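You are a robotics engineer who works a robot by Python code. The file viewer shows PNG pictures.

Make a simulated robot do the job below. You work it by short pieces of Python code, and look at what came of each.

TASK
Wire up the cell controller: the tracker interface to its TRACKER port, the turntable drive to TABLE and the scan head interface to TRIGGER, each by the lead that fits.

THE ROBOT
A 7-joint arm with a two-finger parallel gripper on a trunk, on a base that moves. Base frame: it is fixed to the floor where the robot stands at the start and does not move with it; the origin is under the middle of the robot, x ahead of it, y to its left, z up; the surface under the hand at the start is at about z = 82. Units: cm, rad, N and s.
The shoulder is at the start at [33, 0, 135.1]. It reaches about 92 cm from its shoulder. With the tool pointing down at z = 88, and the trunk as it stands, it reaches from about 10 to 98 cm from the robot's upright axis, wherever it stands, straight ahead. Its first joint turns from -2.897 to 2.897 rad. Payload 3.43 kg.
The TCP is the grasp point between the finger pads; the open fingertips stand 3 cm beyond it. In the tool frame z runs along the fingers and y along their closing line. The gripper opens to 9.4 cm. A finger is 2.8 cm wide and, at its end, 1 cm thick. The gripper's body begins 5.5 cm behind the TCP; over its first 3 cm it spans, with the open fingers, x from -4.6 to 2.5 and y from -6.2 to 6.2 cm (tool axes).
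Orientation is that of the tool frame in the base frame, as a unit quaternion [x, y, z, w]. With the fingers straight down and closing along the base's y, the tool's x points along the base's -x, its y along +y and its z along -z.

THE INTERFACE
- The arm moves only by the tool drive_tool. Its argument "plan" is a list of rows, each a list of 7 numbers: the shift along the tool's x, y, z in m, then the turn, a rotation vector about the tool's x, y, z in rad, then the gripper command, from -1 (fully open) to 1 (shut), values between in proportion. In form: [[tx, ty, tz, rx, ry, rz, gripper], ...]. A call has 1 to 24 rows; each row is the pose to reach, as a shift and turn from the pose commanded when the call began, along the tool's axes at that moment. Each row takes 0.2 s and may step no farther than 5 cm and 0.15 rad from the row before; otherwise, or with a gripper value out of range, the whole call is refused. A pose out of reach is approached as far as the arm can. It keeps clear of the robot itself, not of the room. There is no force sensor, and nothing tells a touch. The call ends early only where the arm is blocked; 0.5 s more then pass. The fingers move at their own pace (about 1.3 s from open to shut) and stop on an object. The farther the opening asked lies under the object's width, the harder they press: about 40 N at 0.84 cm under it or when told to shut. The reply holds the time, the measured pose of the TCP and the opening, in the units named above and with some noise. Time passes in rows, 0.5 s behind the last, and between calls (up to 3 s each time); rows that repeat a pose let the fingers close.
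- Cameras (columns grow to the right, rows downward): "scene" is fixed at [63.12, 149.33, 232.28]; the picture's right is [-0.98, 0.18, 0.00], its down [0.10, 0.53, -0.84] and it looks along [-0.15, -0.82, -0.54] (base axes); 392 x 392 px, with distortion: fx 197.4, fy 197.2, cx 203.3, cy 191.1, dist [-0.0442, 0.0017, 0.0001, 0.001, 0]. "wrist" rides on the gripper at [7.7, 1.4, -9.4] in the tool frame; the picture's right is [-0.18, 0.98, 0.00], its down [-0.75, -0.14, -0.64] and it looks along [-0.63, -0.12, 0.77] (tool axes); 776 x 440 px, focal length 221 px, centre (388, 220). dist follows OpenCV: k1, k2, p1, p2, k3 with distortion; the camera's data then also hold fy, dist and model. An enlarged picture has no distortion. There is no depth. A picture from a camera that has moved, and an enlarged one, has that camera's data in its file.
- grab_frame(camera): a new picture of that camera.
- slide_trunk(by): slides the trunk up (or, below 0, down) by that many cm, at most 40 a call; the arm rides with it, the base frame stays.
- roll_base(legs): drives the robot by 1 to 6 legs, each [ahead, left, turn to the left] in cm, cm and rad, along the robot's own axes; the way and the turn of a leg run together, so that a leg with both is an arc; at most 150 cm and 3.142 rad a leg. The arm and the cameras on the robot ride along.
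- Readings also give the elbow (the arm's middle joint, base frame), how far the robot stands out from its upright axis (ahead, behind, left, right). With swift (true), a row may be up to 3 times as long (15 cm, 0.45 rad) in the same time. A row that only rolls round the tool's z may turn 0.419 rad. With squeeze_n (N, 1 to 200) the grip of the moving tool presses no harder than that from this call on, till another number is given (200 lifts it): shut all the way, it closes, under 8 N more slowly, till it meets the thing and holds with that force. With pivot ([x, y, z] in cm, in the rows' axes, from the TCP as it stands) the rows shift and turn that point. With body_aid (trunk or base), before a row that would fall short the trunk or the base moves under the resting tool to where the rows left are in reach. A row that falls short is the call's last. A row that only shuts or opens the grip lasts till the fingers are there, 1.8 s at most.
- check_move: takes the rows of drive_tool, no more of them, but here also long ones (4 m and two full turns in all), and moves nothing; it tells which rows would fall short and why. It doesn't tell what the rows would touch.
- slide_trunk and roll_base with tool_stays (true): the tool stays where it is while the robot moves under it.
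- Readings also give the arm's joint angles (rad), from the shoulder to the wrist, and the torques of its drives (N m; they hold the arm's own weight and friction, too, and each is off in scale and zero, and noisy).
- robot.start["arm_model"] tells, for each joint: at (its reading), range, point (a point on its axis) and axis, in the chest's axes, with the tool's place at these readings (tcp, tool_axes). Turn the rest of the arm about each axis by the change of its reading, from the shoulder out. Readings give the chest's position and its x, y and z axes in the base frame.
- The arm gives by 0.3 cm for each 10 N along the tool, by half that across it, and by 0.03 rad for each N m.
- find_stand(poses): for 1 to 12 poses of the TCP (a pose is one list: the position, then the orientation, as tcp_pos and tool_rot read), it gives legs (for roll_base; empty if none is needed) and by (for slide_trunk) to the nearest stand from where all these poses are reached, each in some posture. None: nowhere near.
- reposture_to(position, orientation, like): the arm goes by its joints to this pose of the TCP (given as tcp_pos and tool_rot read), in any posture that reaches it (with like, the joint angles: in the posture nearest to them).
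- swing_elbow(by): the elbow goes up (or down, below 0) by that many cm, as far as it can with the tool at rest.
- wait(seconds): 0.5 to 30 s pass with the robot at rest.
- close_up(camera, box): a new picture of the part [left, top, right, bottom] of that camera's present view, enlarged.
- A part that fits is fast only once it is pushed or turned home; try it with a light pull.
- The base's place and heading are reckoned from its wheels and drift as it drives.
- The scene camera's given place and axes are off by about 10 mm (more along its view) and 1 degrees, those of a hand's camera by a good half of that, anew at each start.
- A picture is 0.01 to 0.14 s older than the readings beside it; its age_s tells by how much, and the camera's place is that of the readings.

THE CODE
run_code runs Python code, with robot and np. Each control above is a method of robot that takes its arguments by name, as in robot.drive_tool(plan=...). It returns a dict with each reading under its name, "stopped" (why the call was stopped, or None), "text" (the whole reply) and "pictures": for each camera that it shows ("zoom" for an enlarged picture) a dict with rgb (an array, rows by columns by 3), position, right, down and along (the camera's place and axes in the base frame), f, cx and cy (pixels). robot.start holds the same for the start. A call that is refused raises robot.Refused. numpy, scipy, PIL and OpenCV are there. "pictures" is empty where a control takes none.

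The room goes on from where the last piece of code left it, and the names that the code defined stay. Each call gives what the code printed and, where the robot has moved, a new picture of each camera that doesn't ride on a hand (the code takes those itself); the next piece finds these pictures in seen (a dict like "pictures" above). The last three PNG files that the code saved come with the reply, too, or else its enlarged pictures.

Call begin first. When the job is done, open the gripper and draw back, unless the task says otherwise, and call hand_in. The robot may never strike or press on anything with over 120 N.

Request:
begin()

```text
The code runs in /workdir/runs/start0.
t: 0.0
tcp_pos: [70.98, 36.69, 107.3]
tool_rot: [0.0, 1.0, 0.0, -0.001]
width: 9.41
joint angles: [-1.534, 1.285, 1.414, 1.454, -1.265, -1.688, 0.12]
joint torques: [0.36, 14.45, -13.39, 3.49, -0.89, 0.08, 0.15]
elbow: [38.01, 35.3, 125.34]
trunk travel left (down, up): [-54.6, 6.4]
robot x, y, heading: [-0.14, -0.06, -0.001]
stands out: [75.5, 45.0, 47.2, 29.0]
chest position: [32.97, 0.07, 134.97]
chest axes: [[1.0, 0.0, -0.0002], [0.0, 1.0, -0.0002], [0.0002, 0.0002, 1.0]]
at 0 s; pictures: scene
```

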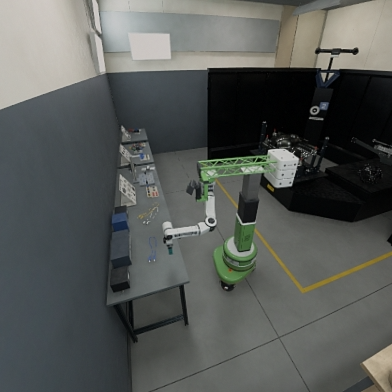

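```python
from PIL import Image
import json
print({k:v for k,v in robot.start.items() if k not in('pictures',)})
r=robot.grab_frame(camera='wrist')
p=r['pictures']['wrist']; print({k:v for k,v in p.items() if k!='rgb'})
Image.fromarray(p['rgb']).save('w.png')
r=robot.close_up(camera='scene',box=[100,195,190,305])
p=r['pictures']['zoom']; print({k:v for k,v in p.items() if k!='rgb'},p['rgb'].shape)
Image.fromarray(p['rgb']).save('z.png')
```

```text
{'stopped': None, 'text': 't: 0.0\ntcp_pos: [70.98, 36.69, 107.3]\ntool_rot: [0.0, 1.0, 0.0, -0.001]\nwidth: 9.41\njoint angles: [-1.534, 1.285, 1.414, 1.454, -1.265, -1.688, 0.12]\njoint torques: [0.36, 14.45, -13.39, 3.49, -0.89, 0.08, 0.15]\nelbow: [38.01, 35.3, 125.34]\ntrunk travel left (down, up): [-54.6, 6.4]\nrobot x, y, heading: [-0.14, -0.06, -0.001]\nstands out: [75.5, 45.0, 47.2, 29.0]\nchest position: [32.97, 0.07, 134.97]\nchest axes: [[1.0, 0.0, -0.0002], [0.0, 1.0, -0.0002], [0.0002, 0.0002, 1.0]]', 't': 0.0, 'tcp_pos': [70.98, 36.69, 107.3], 'tool_rot': [0.0, 1.0, 0.0, -0.001], 'width': 9.41, 'joint angles': [-1.534, 1.285, 1.414, 1.454, -1.265, -1.688, 0.12], 'joint torques': [0.36, 14.45, -13.39, 3.49, -0.89, 0.08, 0.15], 'elbow': [38.01, 35.3, 125.34], 'trunk travel left (down, up)': [-54.6, 6.4], 'robot x, y, heading': [-0.14, -0.06, -0.001], 'stands out': [75.5, 45.0, 47.2, 29.0], 'chest position': [32.97, 0.07, 134.97], 'chest axes': [[1.0, 0.0, -0.0002], [0.0, 1.0, -0.0002], [0.0002, 0.0002, 1.0]], 'arm_model': {'at': [-1.53432, 1.28369, 1.41319, 1.45403, -1.26536, -1.68826, 0.1206], 'range': [[-2.86234, 2.86234], [-1.15192, 2.16421], [-2.56563, 2.56563], [0.03491, 2.56563], [-2.86234, 2.86234], [-2.00713, 2.00713], [-3.00197, 3.00197]], 'point': [[-0.02, -0.02, 10.03], [-0.02, -0.02, 0.03], [0.37, 10.65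, -3.12], [4.99, 35.57, -9.91], [15.07, 40.4, -9.8], [37.9, 36.67, -7.19], [37.9, 36.67, -14.19]], 'axis': [[0.0002, 0.0002, -1.0], [0.9993, -0.0365, 0.0001], [0.035, 0.9585, -0.2829], [0.1467, -0.285, -0.9472], [0.9859, 0.12, 0.1166], [0.1208, -0.9927, 0.0], [-0.0005, 0.0, -1.0]], 'slides': [False, False, False, False, False, False, False], 'tcp': [37.89, 36.67, -27.69], 'tool_axes': [[-1.0, -0.0005, 0.0005], [-0.0005, 1.0, 0.0], [-0.0005, 0.0, -1.0]]}}
{'position': array([ 63.14,  38.05, 116.76]), 'right': array([1.829e-01, 9.831e-01, 4.000e-04]), 'down': array([ 0.7542, -0.1406,  0.6415]), 'along': array([ 0.6307, -0.117 , -0.7672]), 'f': 220.6, 'cx': 388.0, 'cy': 220.0, 'age_s': 0.081}
{'position': array([ 63.12, 149.33, 232.28]), 'right': array([-0.983 ,  0.1839,  0.    ]), 'down': array([ 0.1   ,  0.5344, -0.8393]), 'along': array([-0.1543, -0.825 , -0.5437]), 'f': 681.5, 'cx': 402.7, 'cy': -13.4, 'age_s': 0.078} (392, 392, 3)
at 0 s; pictures: w.png, z.png
```

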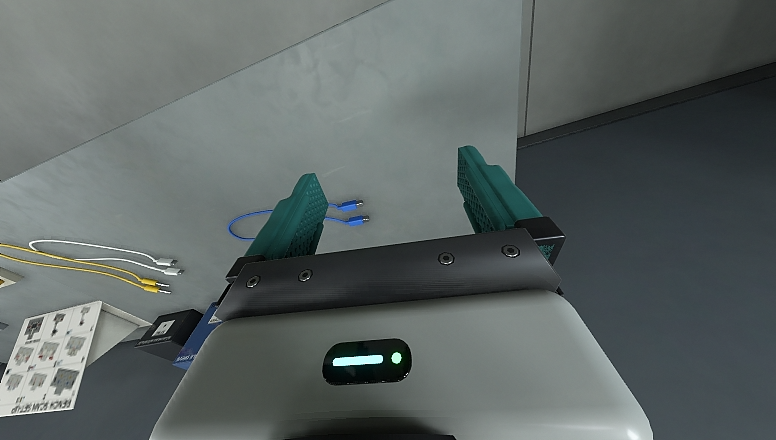

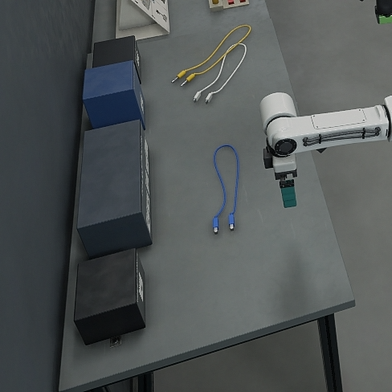

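```python
from scipy.spatial.transform import Rotation as Rot
import cv2
np.set_printoptions(precision=3,suppress=True,linewidth=150)
def ray(p,u,v):
    d=p['along']+p['right']*(u-p['cx'])/p['f']+p['down']*(v-p['cy'])/p['f']
    return np.array(p['position']),d/np.linalg.norm(d)
def onplane(p,u,v,val=82,ax=2):
    o,d=ray(p,u,v); return o+d*(val-o[ax])/d[ax]
def proj(p,X):
    d=np.array(X)-p['position']
    return np.array([p['cx']+p['f']*(d@p['right'])/(d@p['along']),p['cy']+p['f']*(d@p['down'])/(d@p['along'])])
def tri(obs):
    A=np.zeros((3,3));b=np.zeros(3)
    for p,u,v in obs:
        o,d=ray(p,u,v);M=np.eye(3)-np.outer(d,d);A+=M;b+=M@o
    X=np.linalg.solve(A,b)
    return X,[proj(p,X)-[u,v] for p,u,v in obs]
P={}
def zoom(cam,box,name,up=1):
    p=robot.close_up(camera=cam,box=[int(b) for b in box])['pictures']['zoom']; P[name]=p
    im=Image.fromarray(p['rgb'])
    if up!=1: im=im.resize((im.width*up,im.height*up),Image.BICUBIC)
    im.save(name+'.png'); return p
def grab(name,cam='wrist'):
    p=robot.grab_frame(camera=cam)['pictures'][cam];P[name]=p
    Image.fromarray(p['rgb']).save(name+'.png');return p
z0=p
for n,uv in dict(b1=(216,230),b2=(232,227),bl=(225,146),y1=(172,82),w1=(195,100),box1=(145,325),ctl=(152,243),ctl2=(148,135),blue=(145,125)).items():
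    print(n,onplane(z0,*uv))
zoom('scene',[105,195,170,260],'s1',2)
zoom('scene',[105,235,170,300],'s2',2)
zoom('scene',[100,130,190,220],'s3',2)
```

```text
b1 [89.973 27.369 82.   ]
b2 [85.882 27.184 82.   ]
bl [88.587 -2.564 82.   ]
y1 [106.864 -35.328  82.   ]
w1 [ 98.73  -24.869  82.   ]
box1 [104.907  50.884  82.   ]
ctl [105.947  28.403  82.   ]
ctl2 [111.704 -11.479  82.   ]
blue [113.143 -16.073  82.   ]
at 0 s; pictures: s1.png, s2.png, s3.png
```

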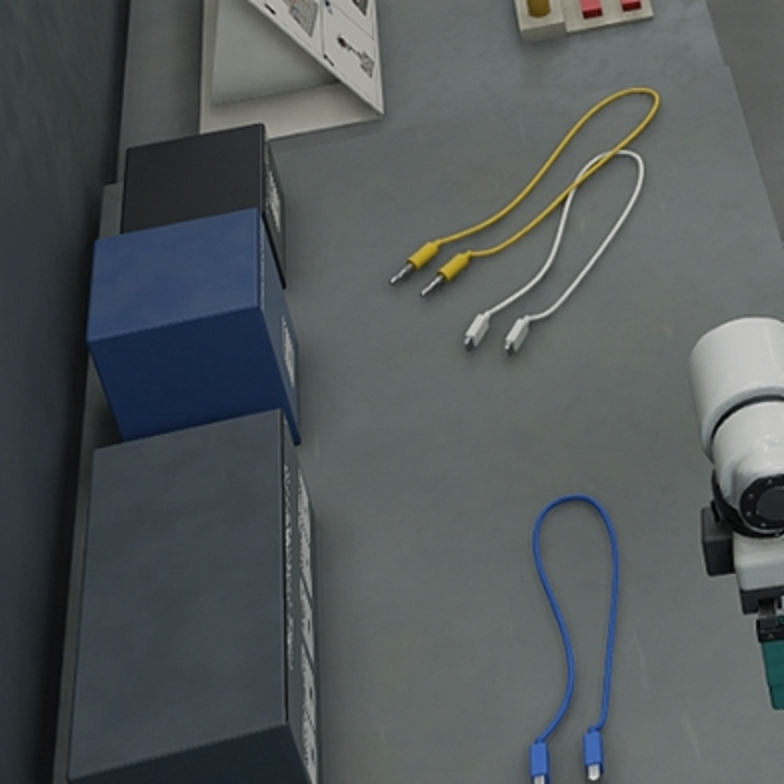

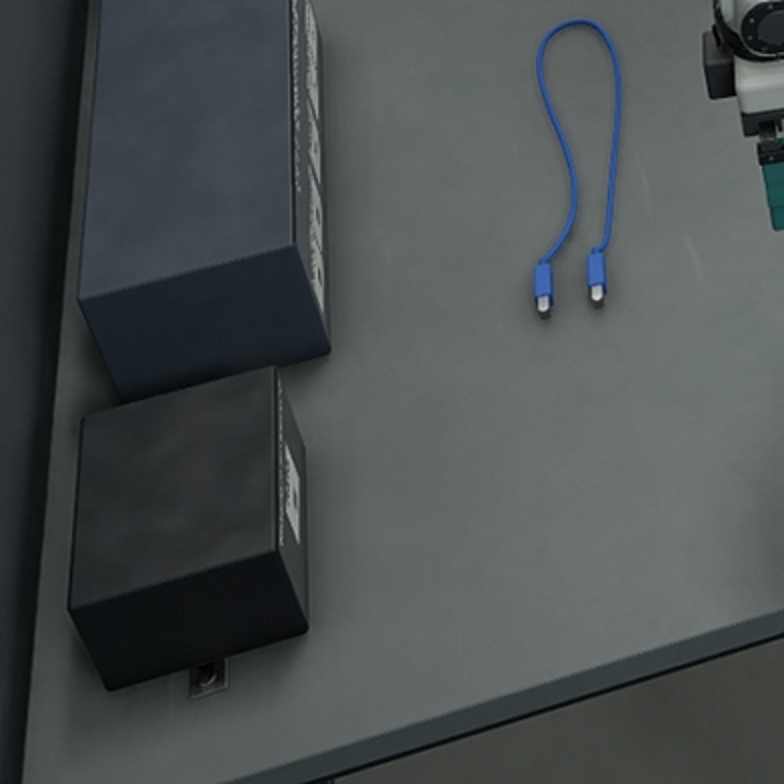

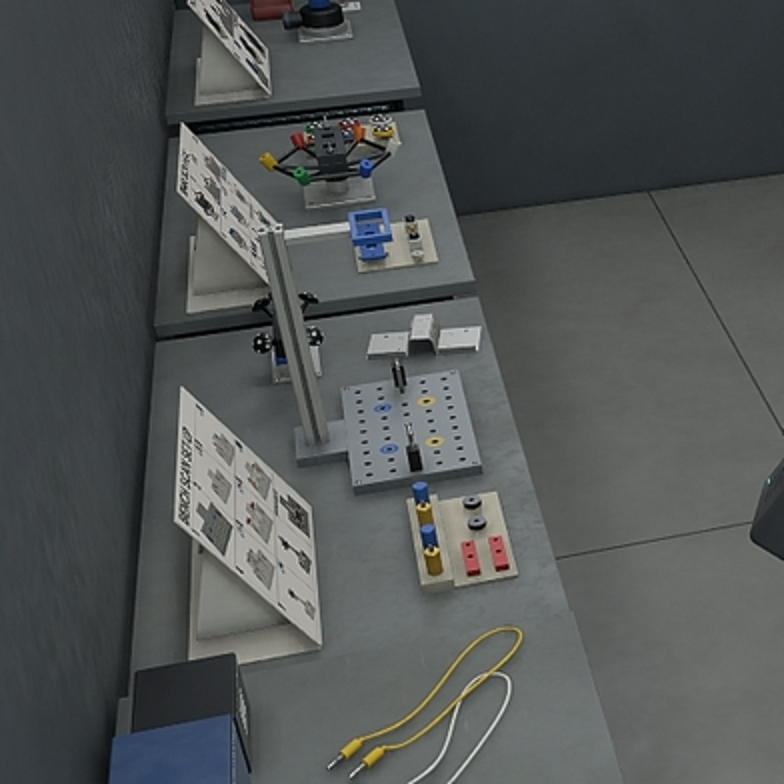

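```python
S={'r':robot.start,'g':-1.0}
S['pos']=np.array(robot.start['tcp_pos']);S['R']=Rot.from_quat(robot.start['tool_rot'])
def Rt(t_deg,yaw_deg=0,flip=False):
    # tool tilted t from straight down toward heading yaw; camera behind/below (flip: on top)
    R=Rot.from_euler('z',yaw_deg,degrees=True)*Rot.from_euler('y',-t_deg,degrees=True)*Rot.from_quat([0,1,0,0])
    if flip: R=R*Rot.from_euler('z',180,degrees=True)
    return R
def meas(r=None):
    r=r or S['r']; return np.array(r['tcp_pos']),Rot.from_quat(r['tool_rot'])
def sync(r=None):
    if r is not None: S['r']=r
    S['pos'],S['R']=meas()
def rowto(pos,R,g):
    return list(S['R'].inv().apply(np.array(pos)-S['pos'])/100)+list((S['R'].inv()*R).as_rotvec())+[g]
def show(r=None):
    r=r or S['r']; p,R=meas(r)
    print('t',r['t'],'tcp',p,'err',p-S['pos'],'rerr',(R*S['R'].inv()).as_rotvec(),'w',r['width'],'q',np.array(r['joint angles']),'elb',r['elbow'],'stopped',r['stopped'])
def path(pts,step=3.0,astep=0.12,hold=0,g=None,quiet=False,**kw):
    # pts: list of (pos,R)
    if g is not None: S['g']=g
    seq=[];p0,R0=S['pos'],S['R']
    for p1,R1 in pts:
        p1=p0 if p1 is None else np.array(p1,float);R1=R0 if R1 is None else R1
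        rv=(R0.inv()*R1).as_rotvec()
        n=max(1,int(np.ceil(max(np.linalg.norm(p1-p0)/step,np.linalg.norm(rv)/astep))))
        for i in range(1,n+1): seq.append((p0+(p1-p0)*i/n,R0*Rot.from_rotvec(rv*i/n)))
        p0,R0=p1,R1
    seq+= [seq[-1]]*hold
    while seq:
        ch,seq=seq[:24],seq[24:]
        r=robot.drive_tool(plan=[[float(x) for x in rowto(p,R,S['g'])] for p,R in ch],**kw)
        S['r']=r;S['pos'],S['R']=ch[-1]
        if r['stopped']:
            print('STOPPED',r['text']);sync();return r
    if not quiet: show()
    return r
def move(pos=None,R=None,**kw): return path([(pos,R)],**kw)
def check(pts):
    r=robot.check_move(plan=[[float(x) for x in rowto(p,R,S['g'])] for p,R in pts]);print(r['text'])
def snap(name):
    p=grab(name);p['tcp']=meas()[0];p['R']=meas()[1];p['cmd']=(S['pos'].copy(),S['R']);return p
check([([85,30,105],Rt(50)),([85,10,103],Rt(50)),([85,-20,103],Rt(50))])
```

```text
every row is in reach
at 0 s; pictures: scene
```

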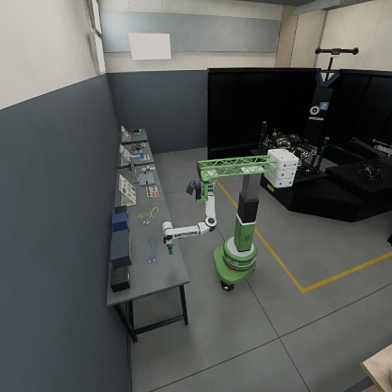

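```python
move([85,30,103],Rt(50),hold=2)
p=snap('a1')
Image.fromarray(p['rgb']).rotate(180).resize((1552,880),Image.BICUBIC).save('a1r.png')
```

```text
t 2.1 tcp [ 85.    30.11 102.91] err [ 0.    0.11 -0.09] rerr [-0.001  0.001 -0.003] w 9.41 q [-1.576  0.869  1.342  1.581 -1.004 -0.89   0.187] elb [36.35, 28.95, 111.61] stopped None
at 2 s; pictures: scene, a1.png, a1r.png
```

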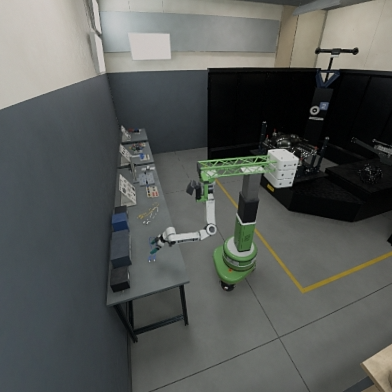

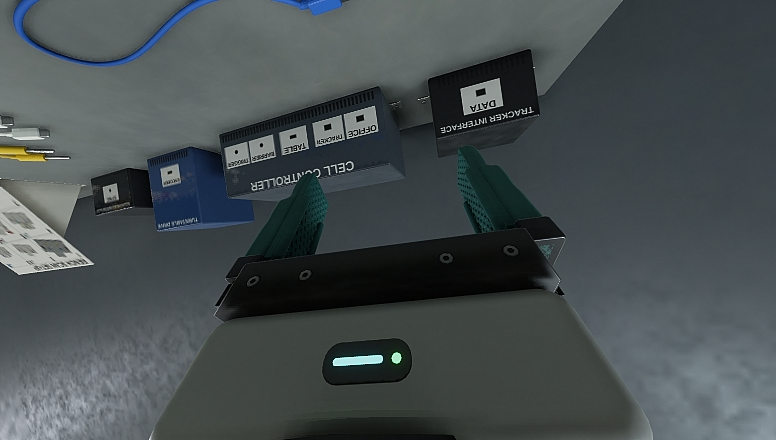

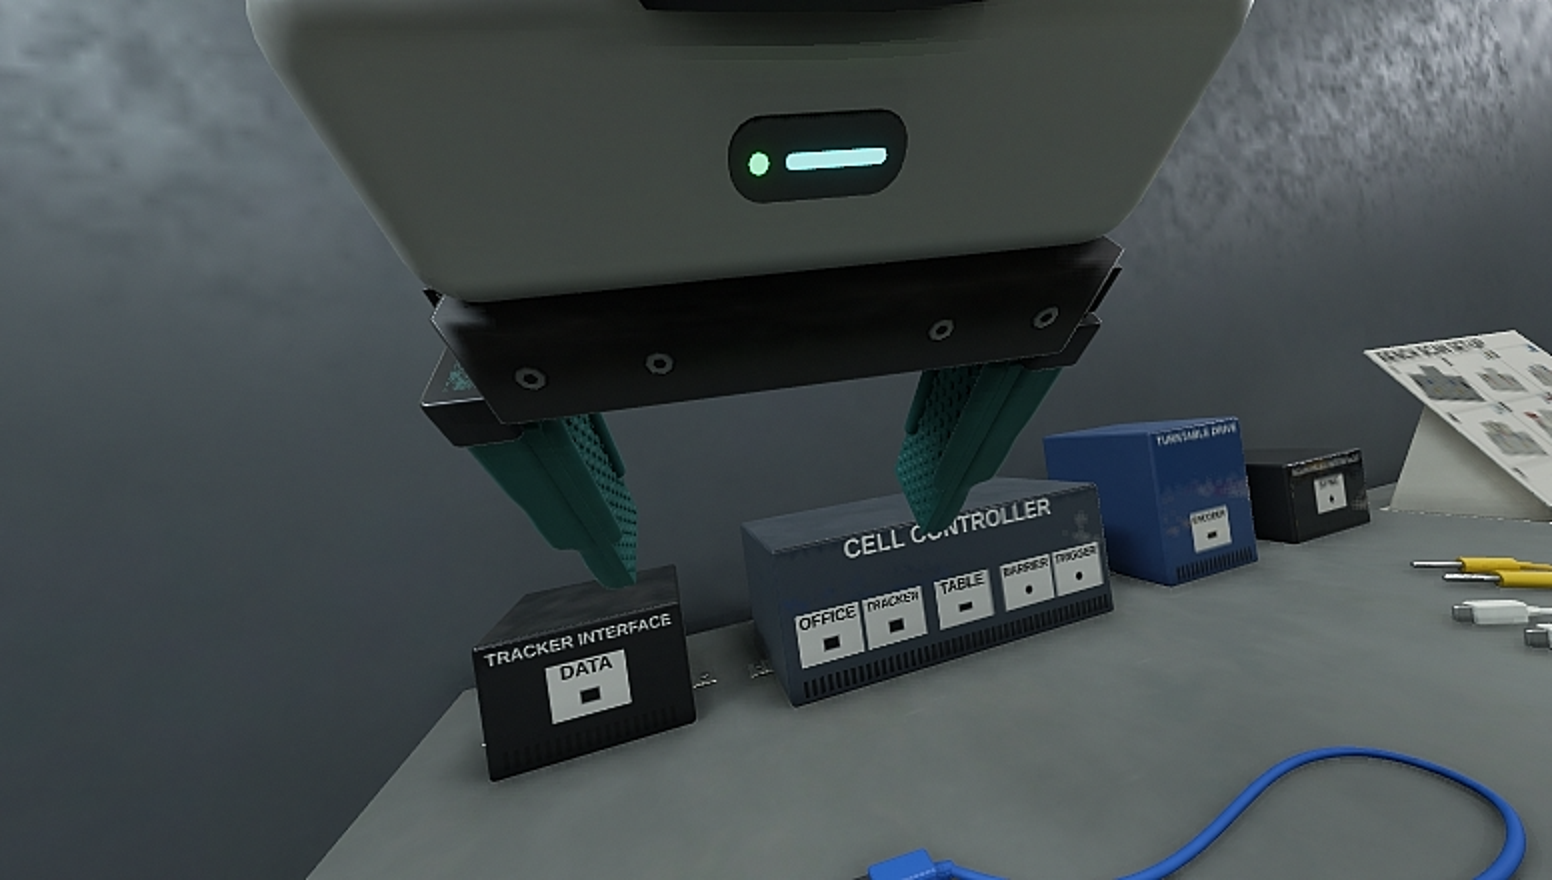

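```python
def zr(box,name,up=1):
    p=zoom('wrist',box,name);im=Image.fromarray(p['rgb']).rotate(180)
    if up!=1: im=im.resize((im.width*up,im.height*up),Image.BICUBIC)
    im.save(name+'.png');return p
p=zr([420,45,560,150],'z1');print(p['rgb'].shape,p['position'],p['f'])
p=zr([260,80,400,170],'z2');print(p['rgb'].shape,p['position'],p['f'])
p=zr([0,100,280,240],'z3');print(p['rgb'].shape,p['position'],p['f'])
for i in range(6):
    r=robot.wait(seconds=0.5);print(r['tcp_pos'],r['tool_rot'],r['joint angles'],r['joint torques'])
```

```text
(440, 776, 3) [ 72.79  31.47 102.92] 924.3
(440, 776, 3) [ 72.79  31.47 102.92] 1078.3
(440, 776, 3) [ 72.79  31.47 102.92] 611.3
[84.98, 30.1, 102.92] [0.001, 0.906, -0.001, 0.422] [-1.578, 0.869, 1.342, 1.583, -1.004, -0.892, 0.187] [0.31, 11.59, -11.6, 7.09, -1.02, 1.02, 0.16]
[84.98, 30.11, 102.92] [0.001, 0.906, -0.001, 0.422] [-1.578, 0.869, 1.342, 1.583, -1.004, -0.892, 0.187] [0.6, 11.64, -11.84, 7.04, -1.0, 1.06, 0.12]
[84.98, 30.11, 102.92] [0.001, 0.906, -0.001, 0.422] [-1.578, 0.869, 1.342, 1.583, -1.004, -0.892, 0.187] [0.42, 11.62, -11.51, 7.11, -1.01, 1.09, 0.14]
[84.98, 30.11, 102.92] [0.001, 0.906, -0.001, 0.422] [-1.578, 0.869, 1.342, 1.583, -1.004, -0.892, 0.187] [0.48, 11.72, -11.86, 6.92, -1.03, 1.1, 0.15]
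[84.98, 30.11, 102.92] [0.001, 0.906, -0.001, 0.422] [-1.578, 0.869, 1.342, 1.583, -1.004, -0.892, 0.187] [0.41, 11.73, -11.9, 7.13, -1.01, 1.09, 0.15]
[84.98, 30.11, 102.92] [0.001, 0.906, -0.001, 0.422] [-1.578, 0.869, 1.342, 1.583, -1.004, -0.892, 0.187] [0.48, 11.63, -11.81, 7.14, -0.98, 1.07, 0.14]
at 5 s; pictures: scene, z1.png, z2.png, z3.png
```

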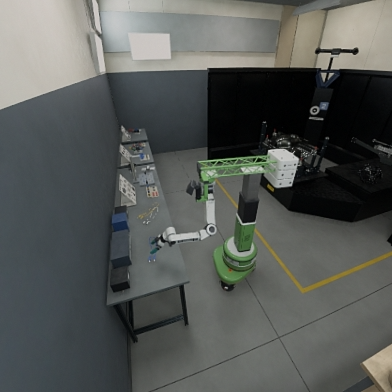

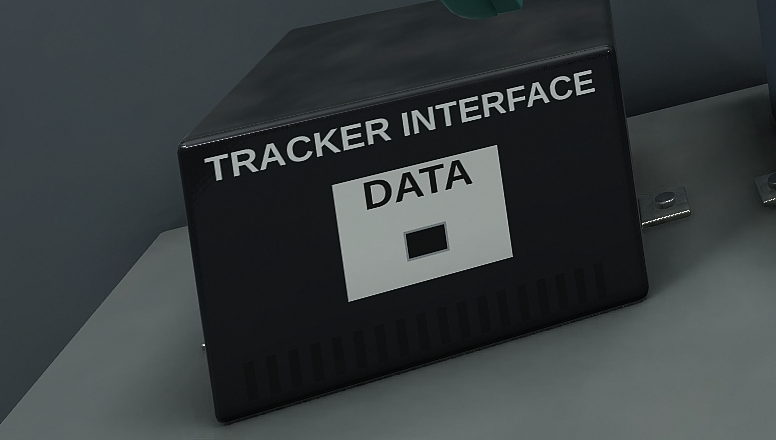

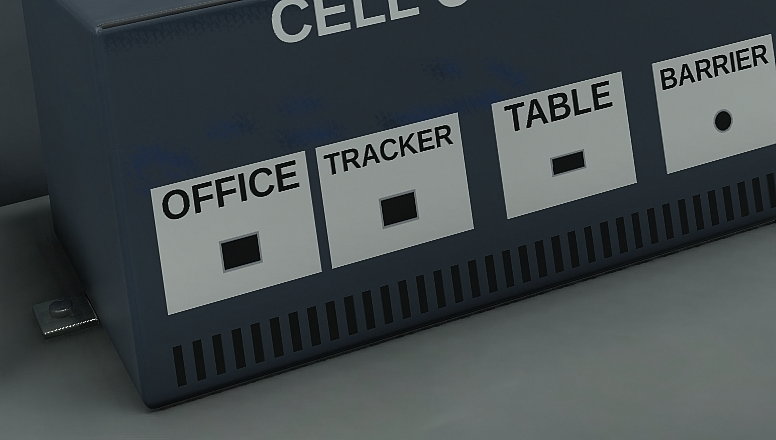

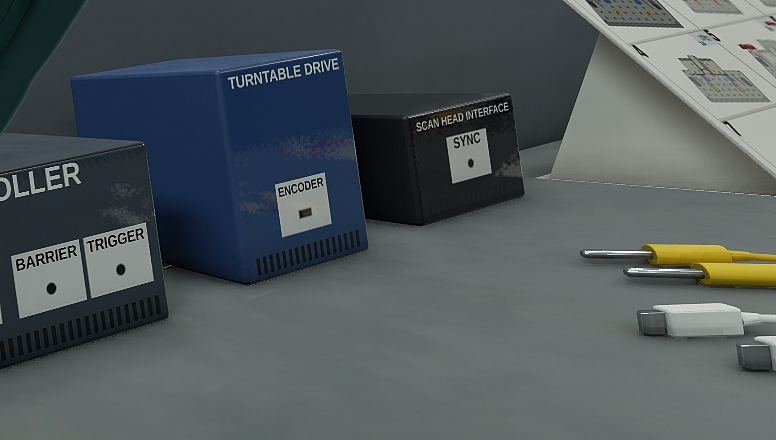

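```python
snap('a1')
move([88,5,100],Rt(50),hold=2);p=snap('a2')
move([88,-20,100],Rt(50),hold=2);p=snap('a3')
```

```text
t 7.5 tcp [ 88.01   4.85 100.04] err [ 0.01 -0.15  0.04] rerr [-0.001  0.001 -0.003] w 9.41 q [-1.251  0.62   1.367  1.909 -0.361 -1.141 -0.365] elb [43.38, 19.95, 105.3] stopped None
t 10.0 tcp [ 88.06 -19.94  99.94] err [ 0.06  0.06 -0.06] rerr [-0.001  0.001 -0.003] w 9.41 q [-0.485  0.595  1.154  1.834  0.038 -1.414 -0.785] elb [54.13, 7.34, 105.14] stopped None
at 10 s; pictures: scene, a1.png, a2.png, a3.png
```

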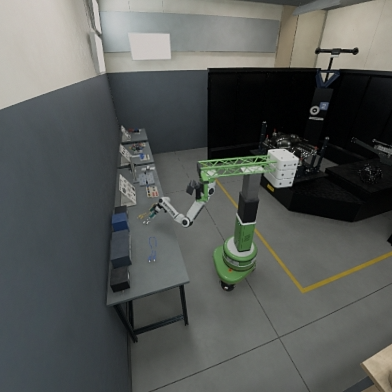

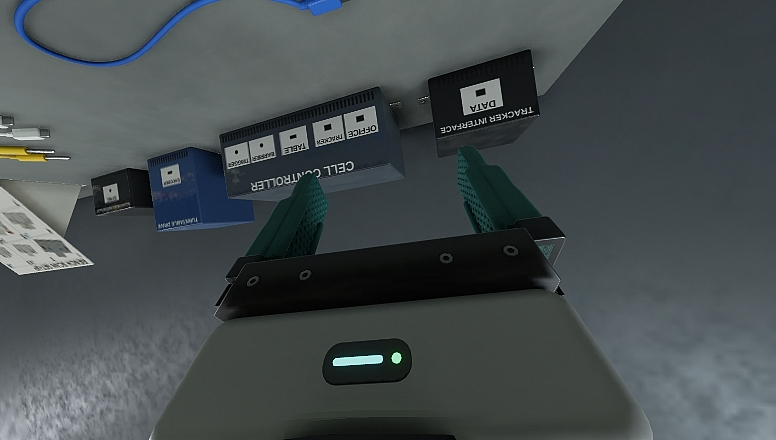

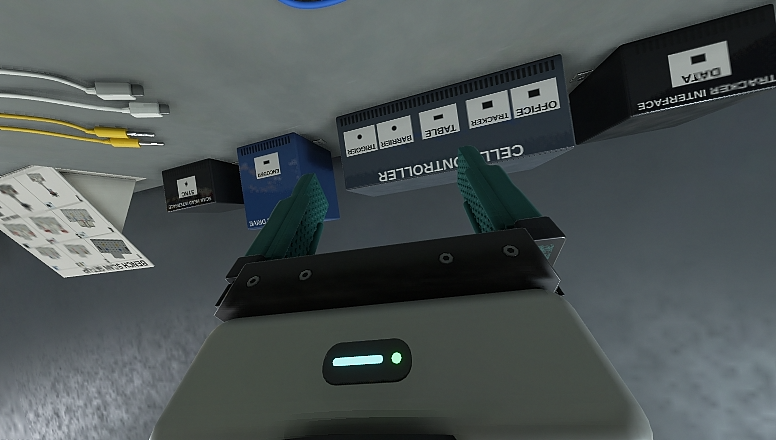

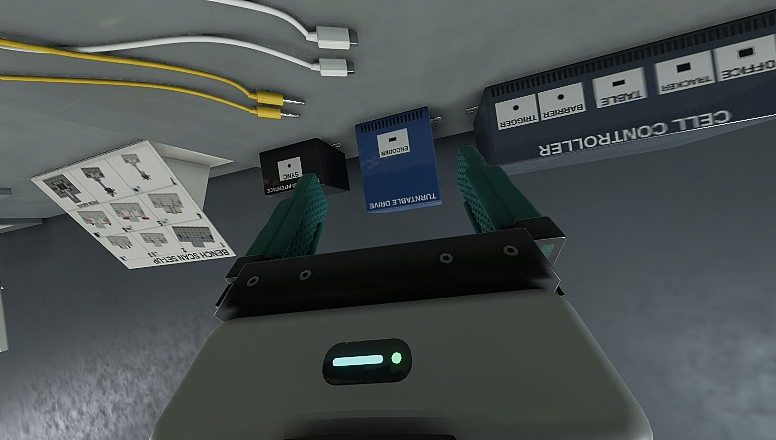

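```python
ob=dict(DATA=[('a1',481,92.5),('a2',698.5,58)],OFFICE=[('a1',360,118.5),('a2',533,93),('a3',745,52)],TRACKER=[('a1',327.5,127),('a2',487,105),('a3',683.5,67.5)],
TABLE=[('a1',293,136.5),('a2',438,117),('a3',618,82.5)],BARRIER=[('a1',261,145),('a2',394,128),('a3',560,96.5)],TRIGGER=[('a1',236,152),('a2',359,137),('a3',515,107.5)],
ENC=[('a1',170,173),('a2',266,162),('a3',393,139)],SYNC=[('a1',110,191),('a2',186,184),('a3',289,165)])
PT={}
for k,o in ob.items():
    X,e=tri([(P[n],u,v) for n,u,v in o]);PT[k]=X;print(k,X,np.array(e).ravel())
for k,o in dict(w1=[('a2',143,90),('a3',357,38)],w2=[('a2',169,109),('a3',354,68)],y1=[('a2',155,135),('a3',305,103)],y2=[('a2',164,144),('a3',301,116)]).items():
    X,e=tri([(P[n],u,v) for n,u,v in o]);print(k,X,np.array(e).ravel())
```

```text
DATA [107.89   44.12   85.311] [ 0.034 -0.417 -0.195  0.506]
OFFICE [108.566  24.942  85.249] [ 0.009 -0.261 -0.203  0.126  0.123  0.234]
TRACKER [109.301  19.004  85.307] [ 0.171  0.231 -0.304 -0.038  0.435 -0.303]
TABLE [110.315  12.063  85.227] [ 0.195 -0.083 -0.467  0.026  0.417  0.061]
BARRIER [111.24    5.105  85.216] [ 0.396  0.017 -0.678  0.067  0.54  -0.136]
TRIGGER [112.082  -0.894  85.229] [ 0.245  0.056 -0.38  -0.014  0.244 -0.069]
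ENC [115.631 -20.405  85.266] [-0.272 -0.445  0.198  0.509 -0.02   0.019]
SYNC [119.711 -43.035  85.217] [-0.19  -0.43  -0.048  0.182  0.118  0.343]
w1 [ 97.38  -21.753  81.433] [ 0.291  0.371 -0.112 -0.476]
w2 [101.156 -23.141  81.493] [ 0.485  0.708 -0.201 -0.872]
y1 [105.847 -31.701  81.479] [ 0.164  0.251 -0.105 -0.303]
y2 [108.815 -33.933  81.505] [ 0.212  0.345 -0.139 -0.406]
at 10 s; pictures: none, as the robot has not moved
```

```python
YAW=np.degrees(np.arctan2(PT['TRIGGER'][0]-PT['OFFICE'][0],PT['OFFICE'][1]-PT['TRIGGER'][1]));print(YAW)
def axes(y): 
    y=np.radians(y);return np.array([np.cos(y),np.sin(y),0]),np.array([-np.sin(y),np.cos(y),0]),np.array([0,0,1.])
N,L,UP=axes(YAW)
for k in PT: print(k,PT[k]@N,PT[k]@L)
def projm(p,X):
    d=X-p['position'];z=d@p['along']
    return np.stack([p['cx']+p['f']*(d@p['right'])/z,p['cy']+p['f']*(d@p['down'])/z],-1)
def rect(p,X0,eu,ev,w,h,s):
    uu,vv=np.meshgrid((np.arange(int(w*s))+.5)/s-w/2,(np.arange(int(h*s))+.5)/s-h/2)
    X=X0+uu[...,None]*eu+vv[...,None]*ev
    m=(projm(p,X)-0.5).astype(np.float32)
    return cv2.remap(p['rgb'],m[...,0],m[...,1],cv2.INTER_CUBIC)
def zoomat(X,half=3.5,full=None,minw=130):
    full=full or robot.grab_frame(camera='wrist')['pictures']['wrist']
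    uv=proj(full,X);d=(np.array(X)-full['position'])@full['along']
    if d<1 or not(8<uv[0]<768 and 8<uv[1]<432): return None
    h=max(minw*440/776,2*half*full['f']/d);w=h*776/440
    w=min(w,776);h=min(h,440)
    l=np.clip(uv[0]-w/2,0,776-w);t=np.clip(uv[1]-h/2,0,440-h)
    p=robot.close_up(camera='wrist',box=[int(l),int(t),int(l+w),int(t+h)])['pictures']['zoom']
    p['tcp'],p['R']=meas();p['q']=np.array(S['r']['joint angles']);return p
DS=[]
def collect(keys=None):
    S['r']=robot.wait(seconds=0.5)
    full=robot.grab_frame(camera='wrist')['pictures']['wrist'];out={}
    for k in keys or PT:
        uv=proj(full,PT[k])
        if uv[1]>225 and 150<uv[0]<650: continue
        p=zoomat(PT[k],full=full)
        if p is not None: out[k]=p
    full['tcp'],full['R']=meas()
    DS.append((full,out));return out
def sheet(ims,name,cols=4):
    h,w=ims[0].shape[:2];rows=(len(ims)+cols-1)//cols
    A=np.zeros((rows*h,cols*w,3),np.uint8)
    for i,im in enumerate(ims): A[i//cols*h:i//cols*h+h,i%cols*w:i%cols*w+w]=im
    Image.fromarray(A).save(name+'.png')
o=collect()
sheet([rect(p,PT[k],-L,-UP,7,7,50) for k,p in o.items()],'sh');print(list(o))
```

```text
7.75007231149402
DATA 112.8546733976715 29.16793821090514
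OFFICE 110.93781902644139 10.073847822521456
TRACKER 110.86541416735258 4.090776634384742
TABLE 110.93406310667203 -2.9236460664194865
BARRIER 110.91218168279819 -9.94248270637048
TRIGGER 110.93781902644139 -16.000825383871618
ENC 111.8227524616074 -35.811992504856974
SYNC 112.81422638623566 -58.785383105712015
['OFFICE', 'TRACKER', 'TABLE', 'BARRIER', 'TRIGGER', 'ENC', 'SYNC']
at 11 s; pictures: scene, sh.png
```

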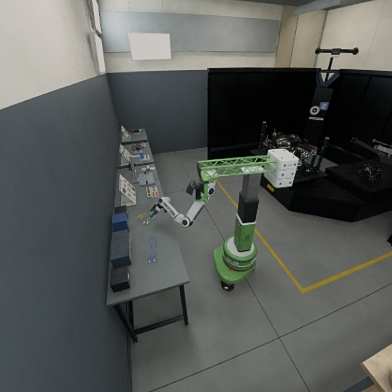

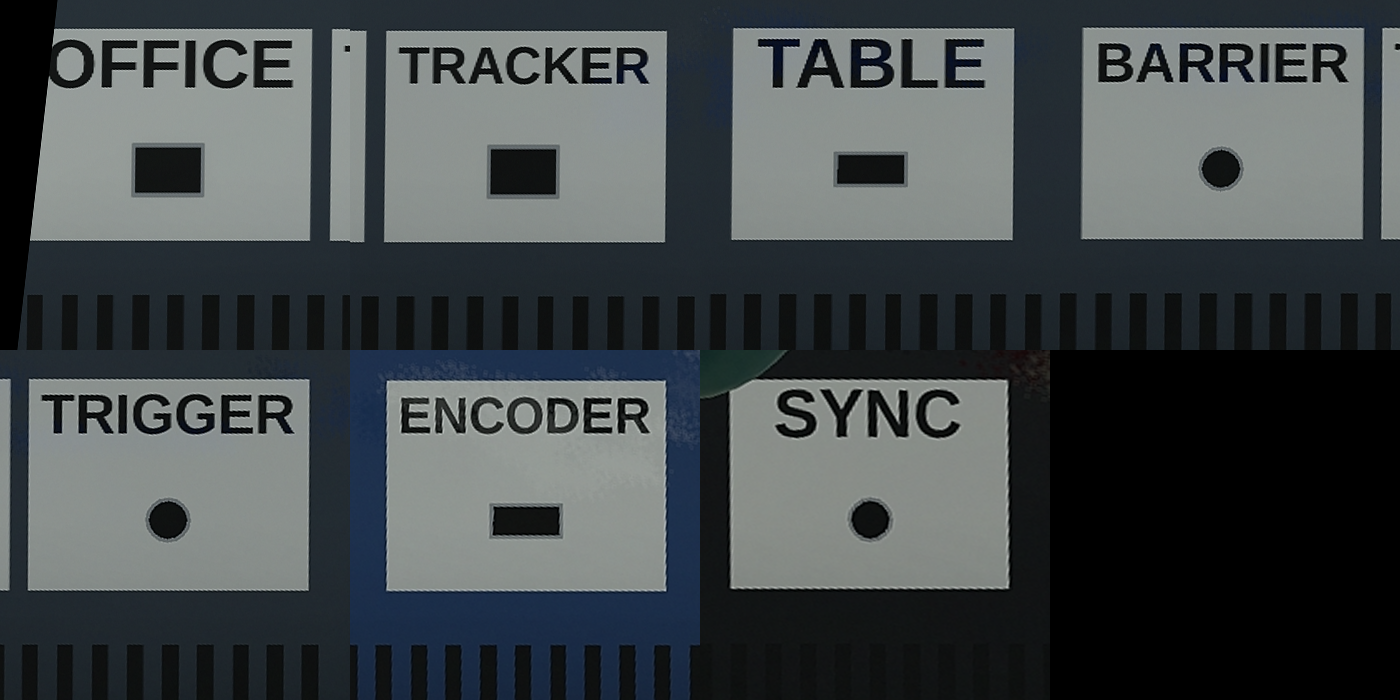

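```python
def Rr(t,yaw,roll): return Rt(t,yaw)*Rot.from_euler('z',roll,degrees=True)
poses=[([100,-32,96],Rt(35,0)),([98,-22,93],Rt(30,8)),([95,-12,96],Rt(40,-25)),([95,-8,94],Rt(30,30)),([98,2,93],Rt(28,8)),([92,8,97],Rr(50,8,30)),([96,16,93],Rt(28,8)),([92,22,97],Rr(45,8,-30)),([94,30,95],Rt(35,40)),([95,42,93],Rt(28,8)),([92,35,97],Rt(45,-25))]
check(poses[:6])
```

```text
every row is in reach
at 11 s; pictures: scene
```

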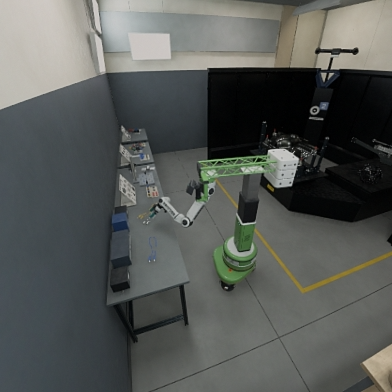

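```python
for pos,R in poses[:6]:
    r=move(pos,R,hold=1)
    if r['stopped']: break
    o=collect();print(list(o))
sheet([cv2.resize(d[0]['rgb'],(582,330)) for d in DS[1:]],'sh',2)
```

```text
t 12.2 tcp [ 99.97 -32.02  95.77] err [-0.03 -0.02 -0.23] rerr [ 0.003 -0.005  0.003] w 9.41 q [ 0.178  1.009  0.784  0.752 -0.222 -1.126 -0.775] elb [64.78, -8.44, 117.52] stopped None
['TRIGGER', 'ENC', 'SYNC']
t 14.3 tcp [ 97.86 -21.94  92.75] err [-0.14  0.06 -0.25] rerr [-0.004 -0.004  0.   ] w 9.41 q [-0.07   0.862  0.84   1.023 -0.237 -1.283 -0.799] elb [63.04, -0.86, 113.02] stopped None
['TRACKER', 'TABLE', 'BARRIER', 'TRIGGER', 'ENC']
t 16.4 tcp [ 94.94 -12.11  95.9 ] err [-0.06 -0.11 -0.1 ] rerr [ 0.003 -0.005  0.002] w 9.41 q [-0.613  0.693  1.042  1.442 -0.581 -1.093 -0.024] elb [55.47, 11.68, 107.65] stopped None
['BARRIER', 'TRIGGER', 'ENC', 'SYNC']
t 19.4 tcp [94.87 -7.92 93.98] err [-0.13  0.08 -0.02] rerr [ 0.004 -0.005 -0.001] w 9.41 q [-0.346  0.712  0.827  1.354 -0.079 -1.55  -0.96 ] elb [58.8, 6.37, 108.69] stopped None
['DATA', 'OFFICE', 'TRACKER', 'TABLE', 'BARRIER', 'TRIGGER', 'ENC']
t 21.1 tcp [98.03  2.01 93.04] err [0.03 0.01 0.04] rerr [ 0.002 -0.003  0.001] w 9.41 q [-0.576  0.74   0.84   1.237 -0.36  -1.295 -0.37 ] elb [57.16, 12.25, 109.53] stopped None
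['DATA', 'OFFICE', 'TRACKER', 'TABLE', 'BARRIER', 'TRIGGER', 'SYNC']
t 23.2 tcp [91.74  7.98 97.18] err [-0.26 -0.02  0.18] rerr [ 0.001 -0.006  0.002] w 9.41 q [-1.119  0.562  1.208  1.742 -0.232 -1.087  0.122] elb [45.23, 17.27, 104.44] stopped None
['OFFICE', 'TRACKER', 'TABLE', 'BARRIER', 'TRIGGER']
at 24 s; pictures: scene, sh.png
```

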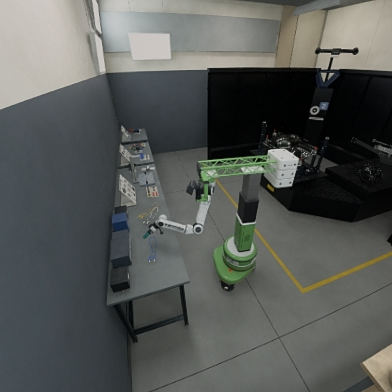

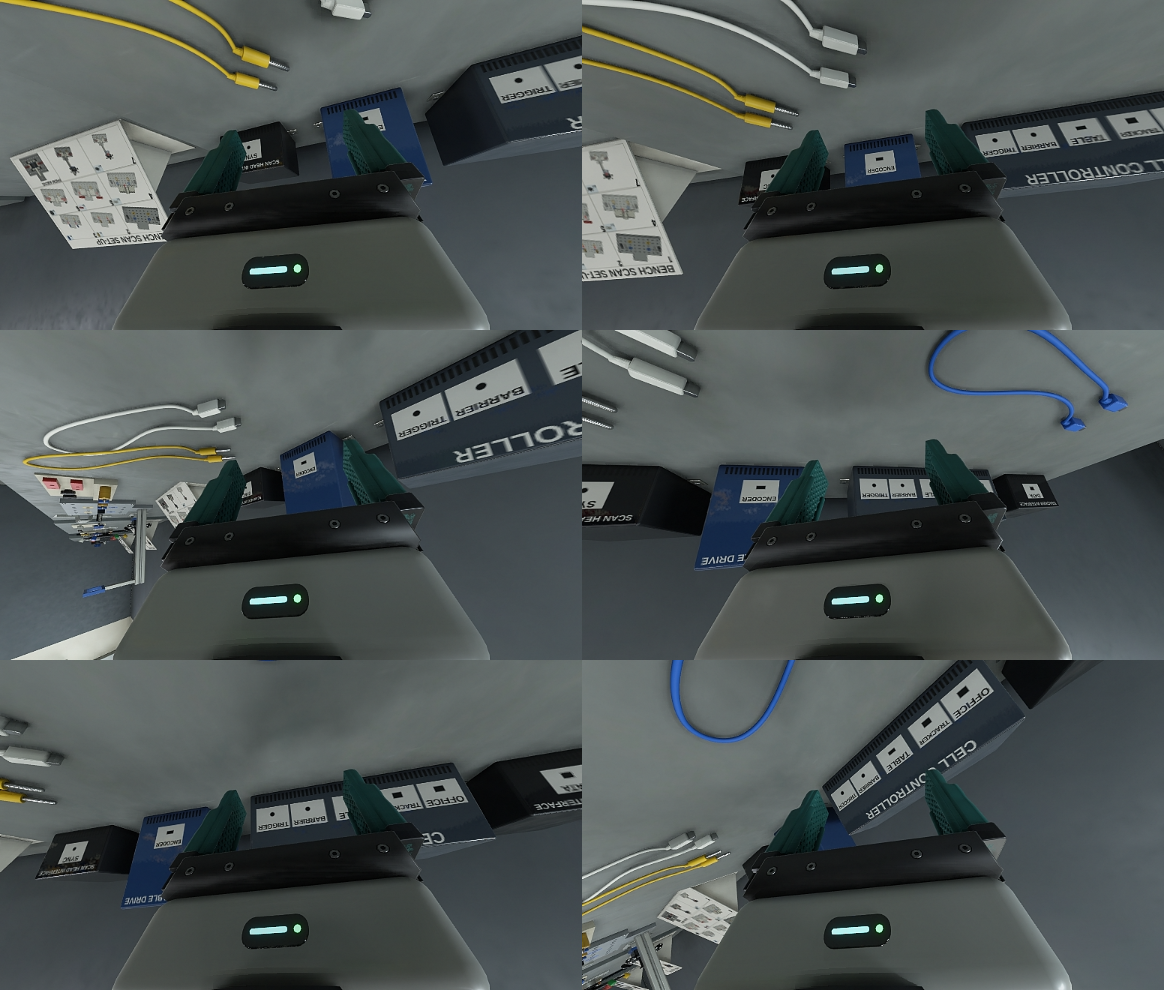

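```python
for pos,R in poses[6:]:
    r=move(pos,R,hold=1)
    if r['stopped']: break
    o=collect();print(list(o))
sheet([cv2.resize(d[0]['rgb'],(582,330)) for d in DS[7:]],'sh',2)
```

```text
t 25.5 tcp [96.11 16.21 92.96] err [ 0.11  0.21 -0.04] rerr [-0.    -0.001  0.003] w 9.41 q [-0.831  0.752  0.866  1.203 -0.499 -1.236 -0.119] elb [53.29, 18.23, 109.39] stopped None
['DATA', 'OFFICE', 'TRACKER', 'TABLE', 'BARRIER', 'TRIGGER', 'ENC', 'SYNC']
t 27.6 tcp [92.14 22.15 97.1 ] err [0.14 0.15 0.1 ] rerr [-0.001 -0.003  0.   ] w 9.41 q [-1.065  0.513  0.756  1.518 -0.456 -1.105 -0.4  ] elb [45.34, 16.74, 104.15] stopped None
['DATA', 'OFFICE', 'TRACKER', 'TABLE', 'BARRIER', 'TRIGGER']
t 29.6 tcp [93.88 29.89 95.01] err [-0.12 -0.11  0.01] rerr [-0.001 -0.001 -0.001] w 9.41 q [-0.932  0.749  0.773  1.234 -0.213 -1.255 -0.52 ] elb [51.37, 20.3, 109.83] stopped None
['DATA', 'OFFICE', 'TRACKER', 'TABLE']
t 31.9 tcp [94.76 41.96 92.8 ] err [-0.24 -0.04 -0.2 ] rerr [ 0.001 -0.004 -0.001] w 9.41 q [-0.778  1.138  0.45   0.112 -0.784 -0.85   0.768] elb [59.16, 23.55, 122.63] stopped None
['DATA', 'OFFICE', 'TRACKER', 'BARRIER', 'TRIGGER']
t 34.1 tcp [92.13 34.97 97.19] err [ 0.13 -0.03  0.19] rerr [-0.002  0.002 -0.001] w 9.41 q [-0.997  0.833  0.517  0.757 -1.11  -1.203  1.246] elb [50.89, 23.92, 112.35] stopped None
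['DATA', 'OFFICE', 'TRACKER', 'TABLE', 'BARRIER', 'TRIGGER', 'ENC', 'SYNC']
at 35 s; pictures: scene, sh.png
```

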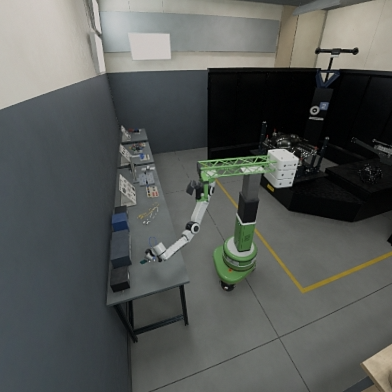

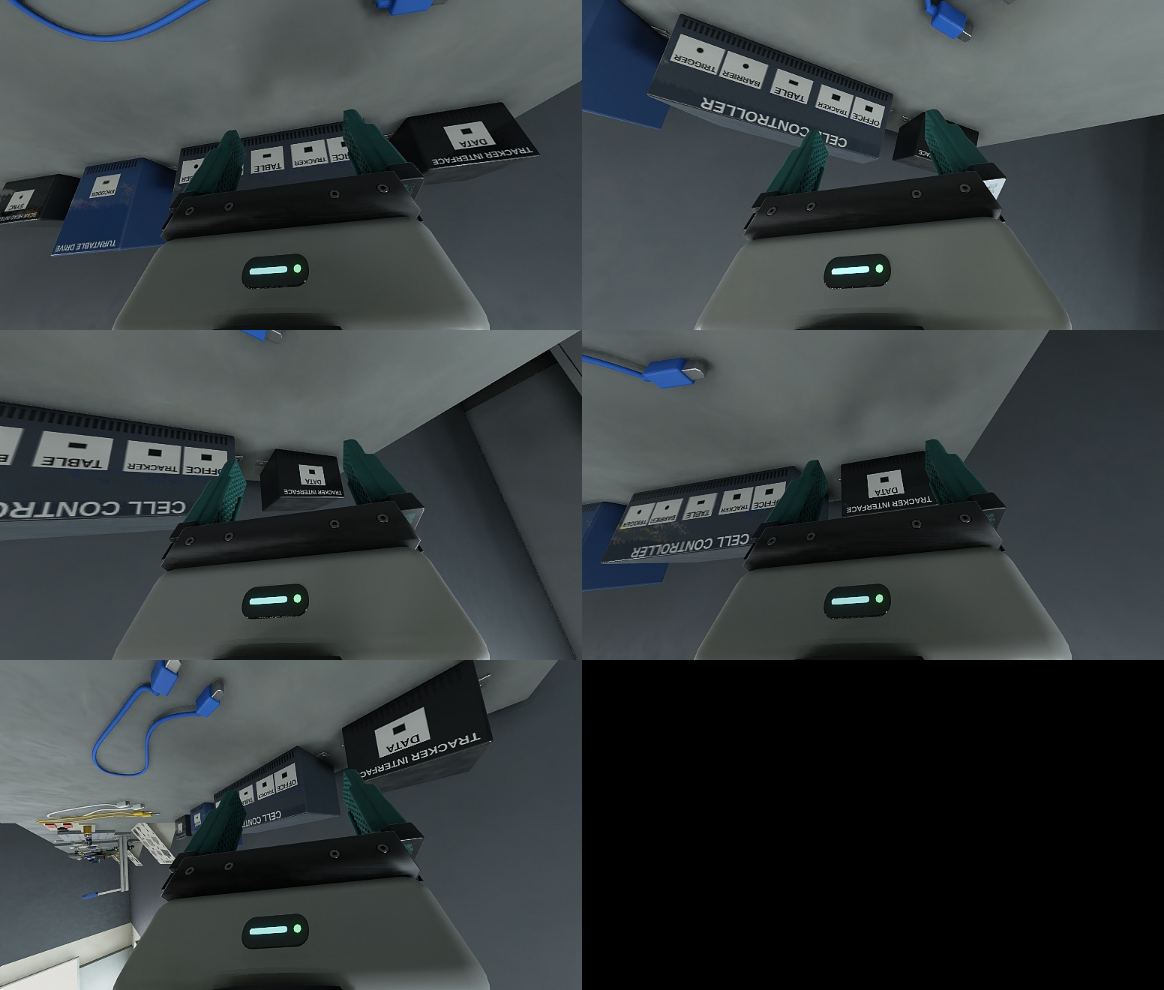

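```python
from scipy import ndimage as ndi
from scipy.optimize import least_squares
SZ=dict(DATA=(1.32,.92),OFFICE=(1.32,.92),TRACKER=(1.32,.92),TABLE=(1.34,.58),ENC=(1.34,.58),BARRIER=(.76,.76),TRIGGER=(.76,.76),SYNC=(.76,.76))
RND=('BARRIER','TRIGGER','SYNC')
def detect(p,k,X0=None,s=60,W=4.0,dbg=None):
    X0=PT[k] if X0 is None else X0
    im=rect(p,X0,-L,-UP,W,W,s);g=cv2.GaussianBlur(im.astype(np.float32).mean(2),(0,0),1.0)
    hi=np.percentile(g,75);lo=np.percentile(g,1.0);th=lo+(hi-lo)*0.33
    lab,n=ndi.label(g<th);best=None
    A0=SZ[k][0]*SZ[k][1]*(np.pi/4 if k in RND else 1)
    for i in range(1,n+1):
        m=ndi.binary_fill_holes(lab==i);a=m.sum()/s/s
        ys,xs=np.nonzero(m);w=(np.ptp(xs)+1)/s;h=(np.ptp(ys)+1)/s
        if not(.8<a/A0<1.25) or abs(w-SZ[k][0])>.2 or abs(h-SZ[k][1])>.2: continue
        c=np.array([xs.mean()+.5,ys.mean()+.5])/s-W/2
        if best is None or np.linalg.norm(c)<np.linalg.norm(best[0]): best=(c,a/A0,w,h)
    if dbg is not None: dbg.append(im)
    if best is None or np.linalg.norm(best[0])>1.2: return None
    X=X0-L*best[0][0]-UP*best[0][1]
    return proj(p,X),best
OBS=[];dbg=[]
for i,(full,o) in enumerate(DS):
    for k,p in o.items():
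        d=detect(p,k)
        if d is None: continue
        dist=np.linalg.norm(PT[k]-p['position']);ang=np.degrees(np.arccos((PT[k]-p['position'])@N/dist))
        if ang>58: continue
        OBS.append((i,k,p,d[0]));print(i,k,d[1][0],np.round(d[1][1:],2),round(dist),round(ang))
# nominal mount
for full,o in DS[:4]:
    R=full['R'];print(R.inv().apply(full['position']-full['tcp']),R.inv().apply(full['right']),R.inv().apply(full['along']))
```

```text
0 OFFICE [-0.14  -0.099] [0.97 1.32 0.9 ] 57 47
0 TRACKER [-0.033 -0.066] [0.96 1.32 0.9 ] 53 43
0 TABLE [-0.077 -0.114] [0.97 1.33 0.58] 49 38
0 BARRIER [-0.08  -0.123] [0.96 0.77 0.75] 45 32
0 TRIGGER [-0.138 -0.097] [0.95 0.77 0.75] 43 27
0 ENC [ 0.027 -0.081] [0.95 1.35 0.57] 43 23
0 SYNC [-0.093 -0.104] [0.94 0.75 0.75] 52 40
1 TRIGGER [-0.135  0.055] [0.97 0.77 0.75] 41 47
1 SYNC [0.212 0.063] [0.95 0.77 0.75] 37 36
2 TRACKER [-0.381  0.133] [0.97 1.33 0.9 ] 48 54
2 TABLE [-0.426  0.088] [0.98 1.33 0.58] 43 49
2 BARRIER [-0.383  0.072] [0.97 0.77 0.75] 39 43
2 TRIGGER [-0.414  0.101] [0.96 0.77 0.77] 35 37
2 ENC [-0.082  0.117] [0.97 1.35 0.57] 32 22
3 BARRIER [ 0.048 -0.119] [0.96 0.77 0.75] 32 28
3 TRIGGER [ 0.01  -0.066] [0.97 0.78 0.77] 31 25
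3 ENC [0.206 0.02 ] [0.96 1.35 0.58] 37 38
4 BARRIER [-0.534  0.117] [0.96 0.77 0.77] 35 33
4 TRIGGER [-0.535  0.114] [0.96 0.77 0.75] 33 27
4 ENC [-0.192  0.023] [0.99 1.35 0.58] 35 31
5 DATA [-0.548  0.451] [0.97 1.32 0.92] 49 57
5 OFFICE [-0.479  0.397] [1.01 1.33 0.93] 34 43
5 TRACKER [-0.325  0.408] [0.99 1.32 0.92] 31 37
5 BARRIER [-0.191  0.318] [0.98 0.78 0.77] 28 26
5 TRIGGER [-0.166  0.331] [0.98 0.77 0.77] 28 29
6 OFFICE [-0.348 -0.167] [0.97 1.32 0.9 ] 34 29
6 TRACKER [-0.317 -0.133] [0.96 1.3  0.9 ] 33 25
6 TABLE [-0.354 -0.182] [0.95 1.32 0.57] 33 25
6 BARRIER [-0.405 -0.197] [0.94 0.77 0.75] 34 29
6 TRIGGER [-0.481 -0.169] [0.94 0.77 0.75] 37 35
7 DATA [-0.425  0.392] [0.99 1.32 0.92] 39 46
7 TRACKER [-0.096  0.358] [1.   1.33 0.92] 28 26
7 TABLE [0.026 0.309] [1.01 1.37 0.58] 29 30
7 TRIGGER [0.183 0.295] [0.98 0.77 0.77] 34 43
8 OFFICE [ 0.05  -0.079] [0.97 1.32 0.92] 32 25
8 TRACKER [ 0.085 -0.066] [0.96 1.32 0.9 ] 32 25
8 TABLE [ 0.12  -0.133] [0.97 1.33 0.57] 33 30
8 BARRIER [ 0.13  -0.166] [0.96 0.77 0.77] 36 37
8 TRIGGER [ 0.132 -0.155] [0.97 0.77 0.75] 39 42
9 DATA [-0.563  0.245] [0.99 1.33 0.92] 34 39
9 OFFICE [-0.423  0.125] [1.   1.33 0.92] 28 28
9 TRACKER [-0.341  0.109] [0.99 1.32 0.92] 29 31
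9 TABLE [-0.234  0.028] [1.   1.35 0.58] 32 39
10 DATA [-0.079  0.167] [1.01 1.33 0.93] 28 27
10 OFFICE [0.25 0.13] [1.02 1.33 0.93] 33 46
10 TRACKER [0.309 0.142] [0.99 1.35 0.92] 37 52
11 DATA [0.26  0.077] [0.99 1.32 0.92] 29 26
11 OFFICE [0.366 0.134] [0.97 1.33 0.93] 34 44
11 TRACKER [0.356 0.179] [0.97 1.32 0.92] 38 50
11 TABLE [0.478 0.166] [0.97 1.35 0.58] 43 55
[ 7.726  1.237 -9.473] [-0.181  0.983 -0.002] [-0.63  -0.114  0.768]
[ 7.745  1.317 -9.429] [-0.185  0.983  0.002] [-0.631 -0.12   0.766]
[ 7.65   1.485 -9.401] [-0.185  0.983 -0.002] [-0.63  -0.117  0.768]
[ 7.552  1.466 -9.543] [-0.184  0.983  0.002] [-0.628 -0.119  0.769]
at 35 s; pictures: none, as the robot has not moved
```

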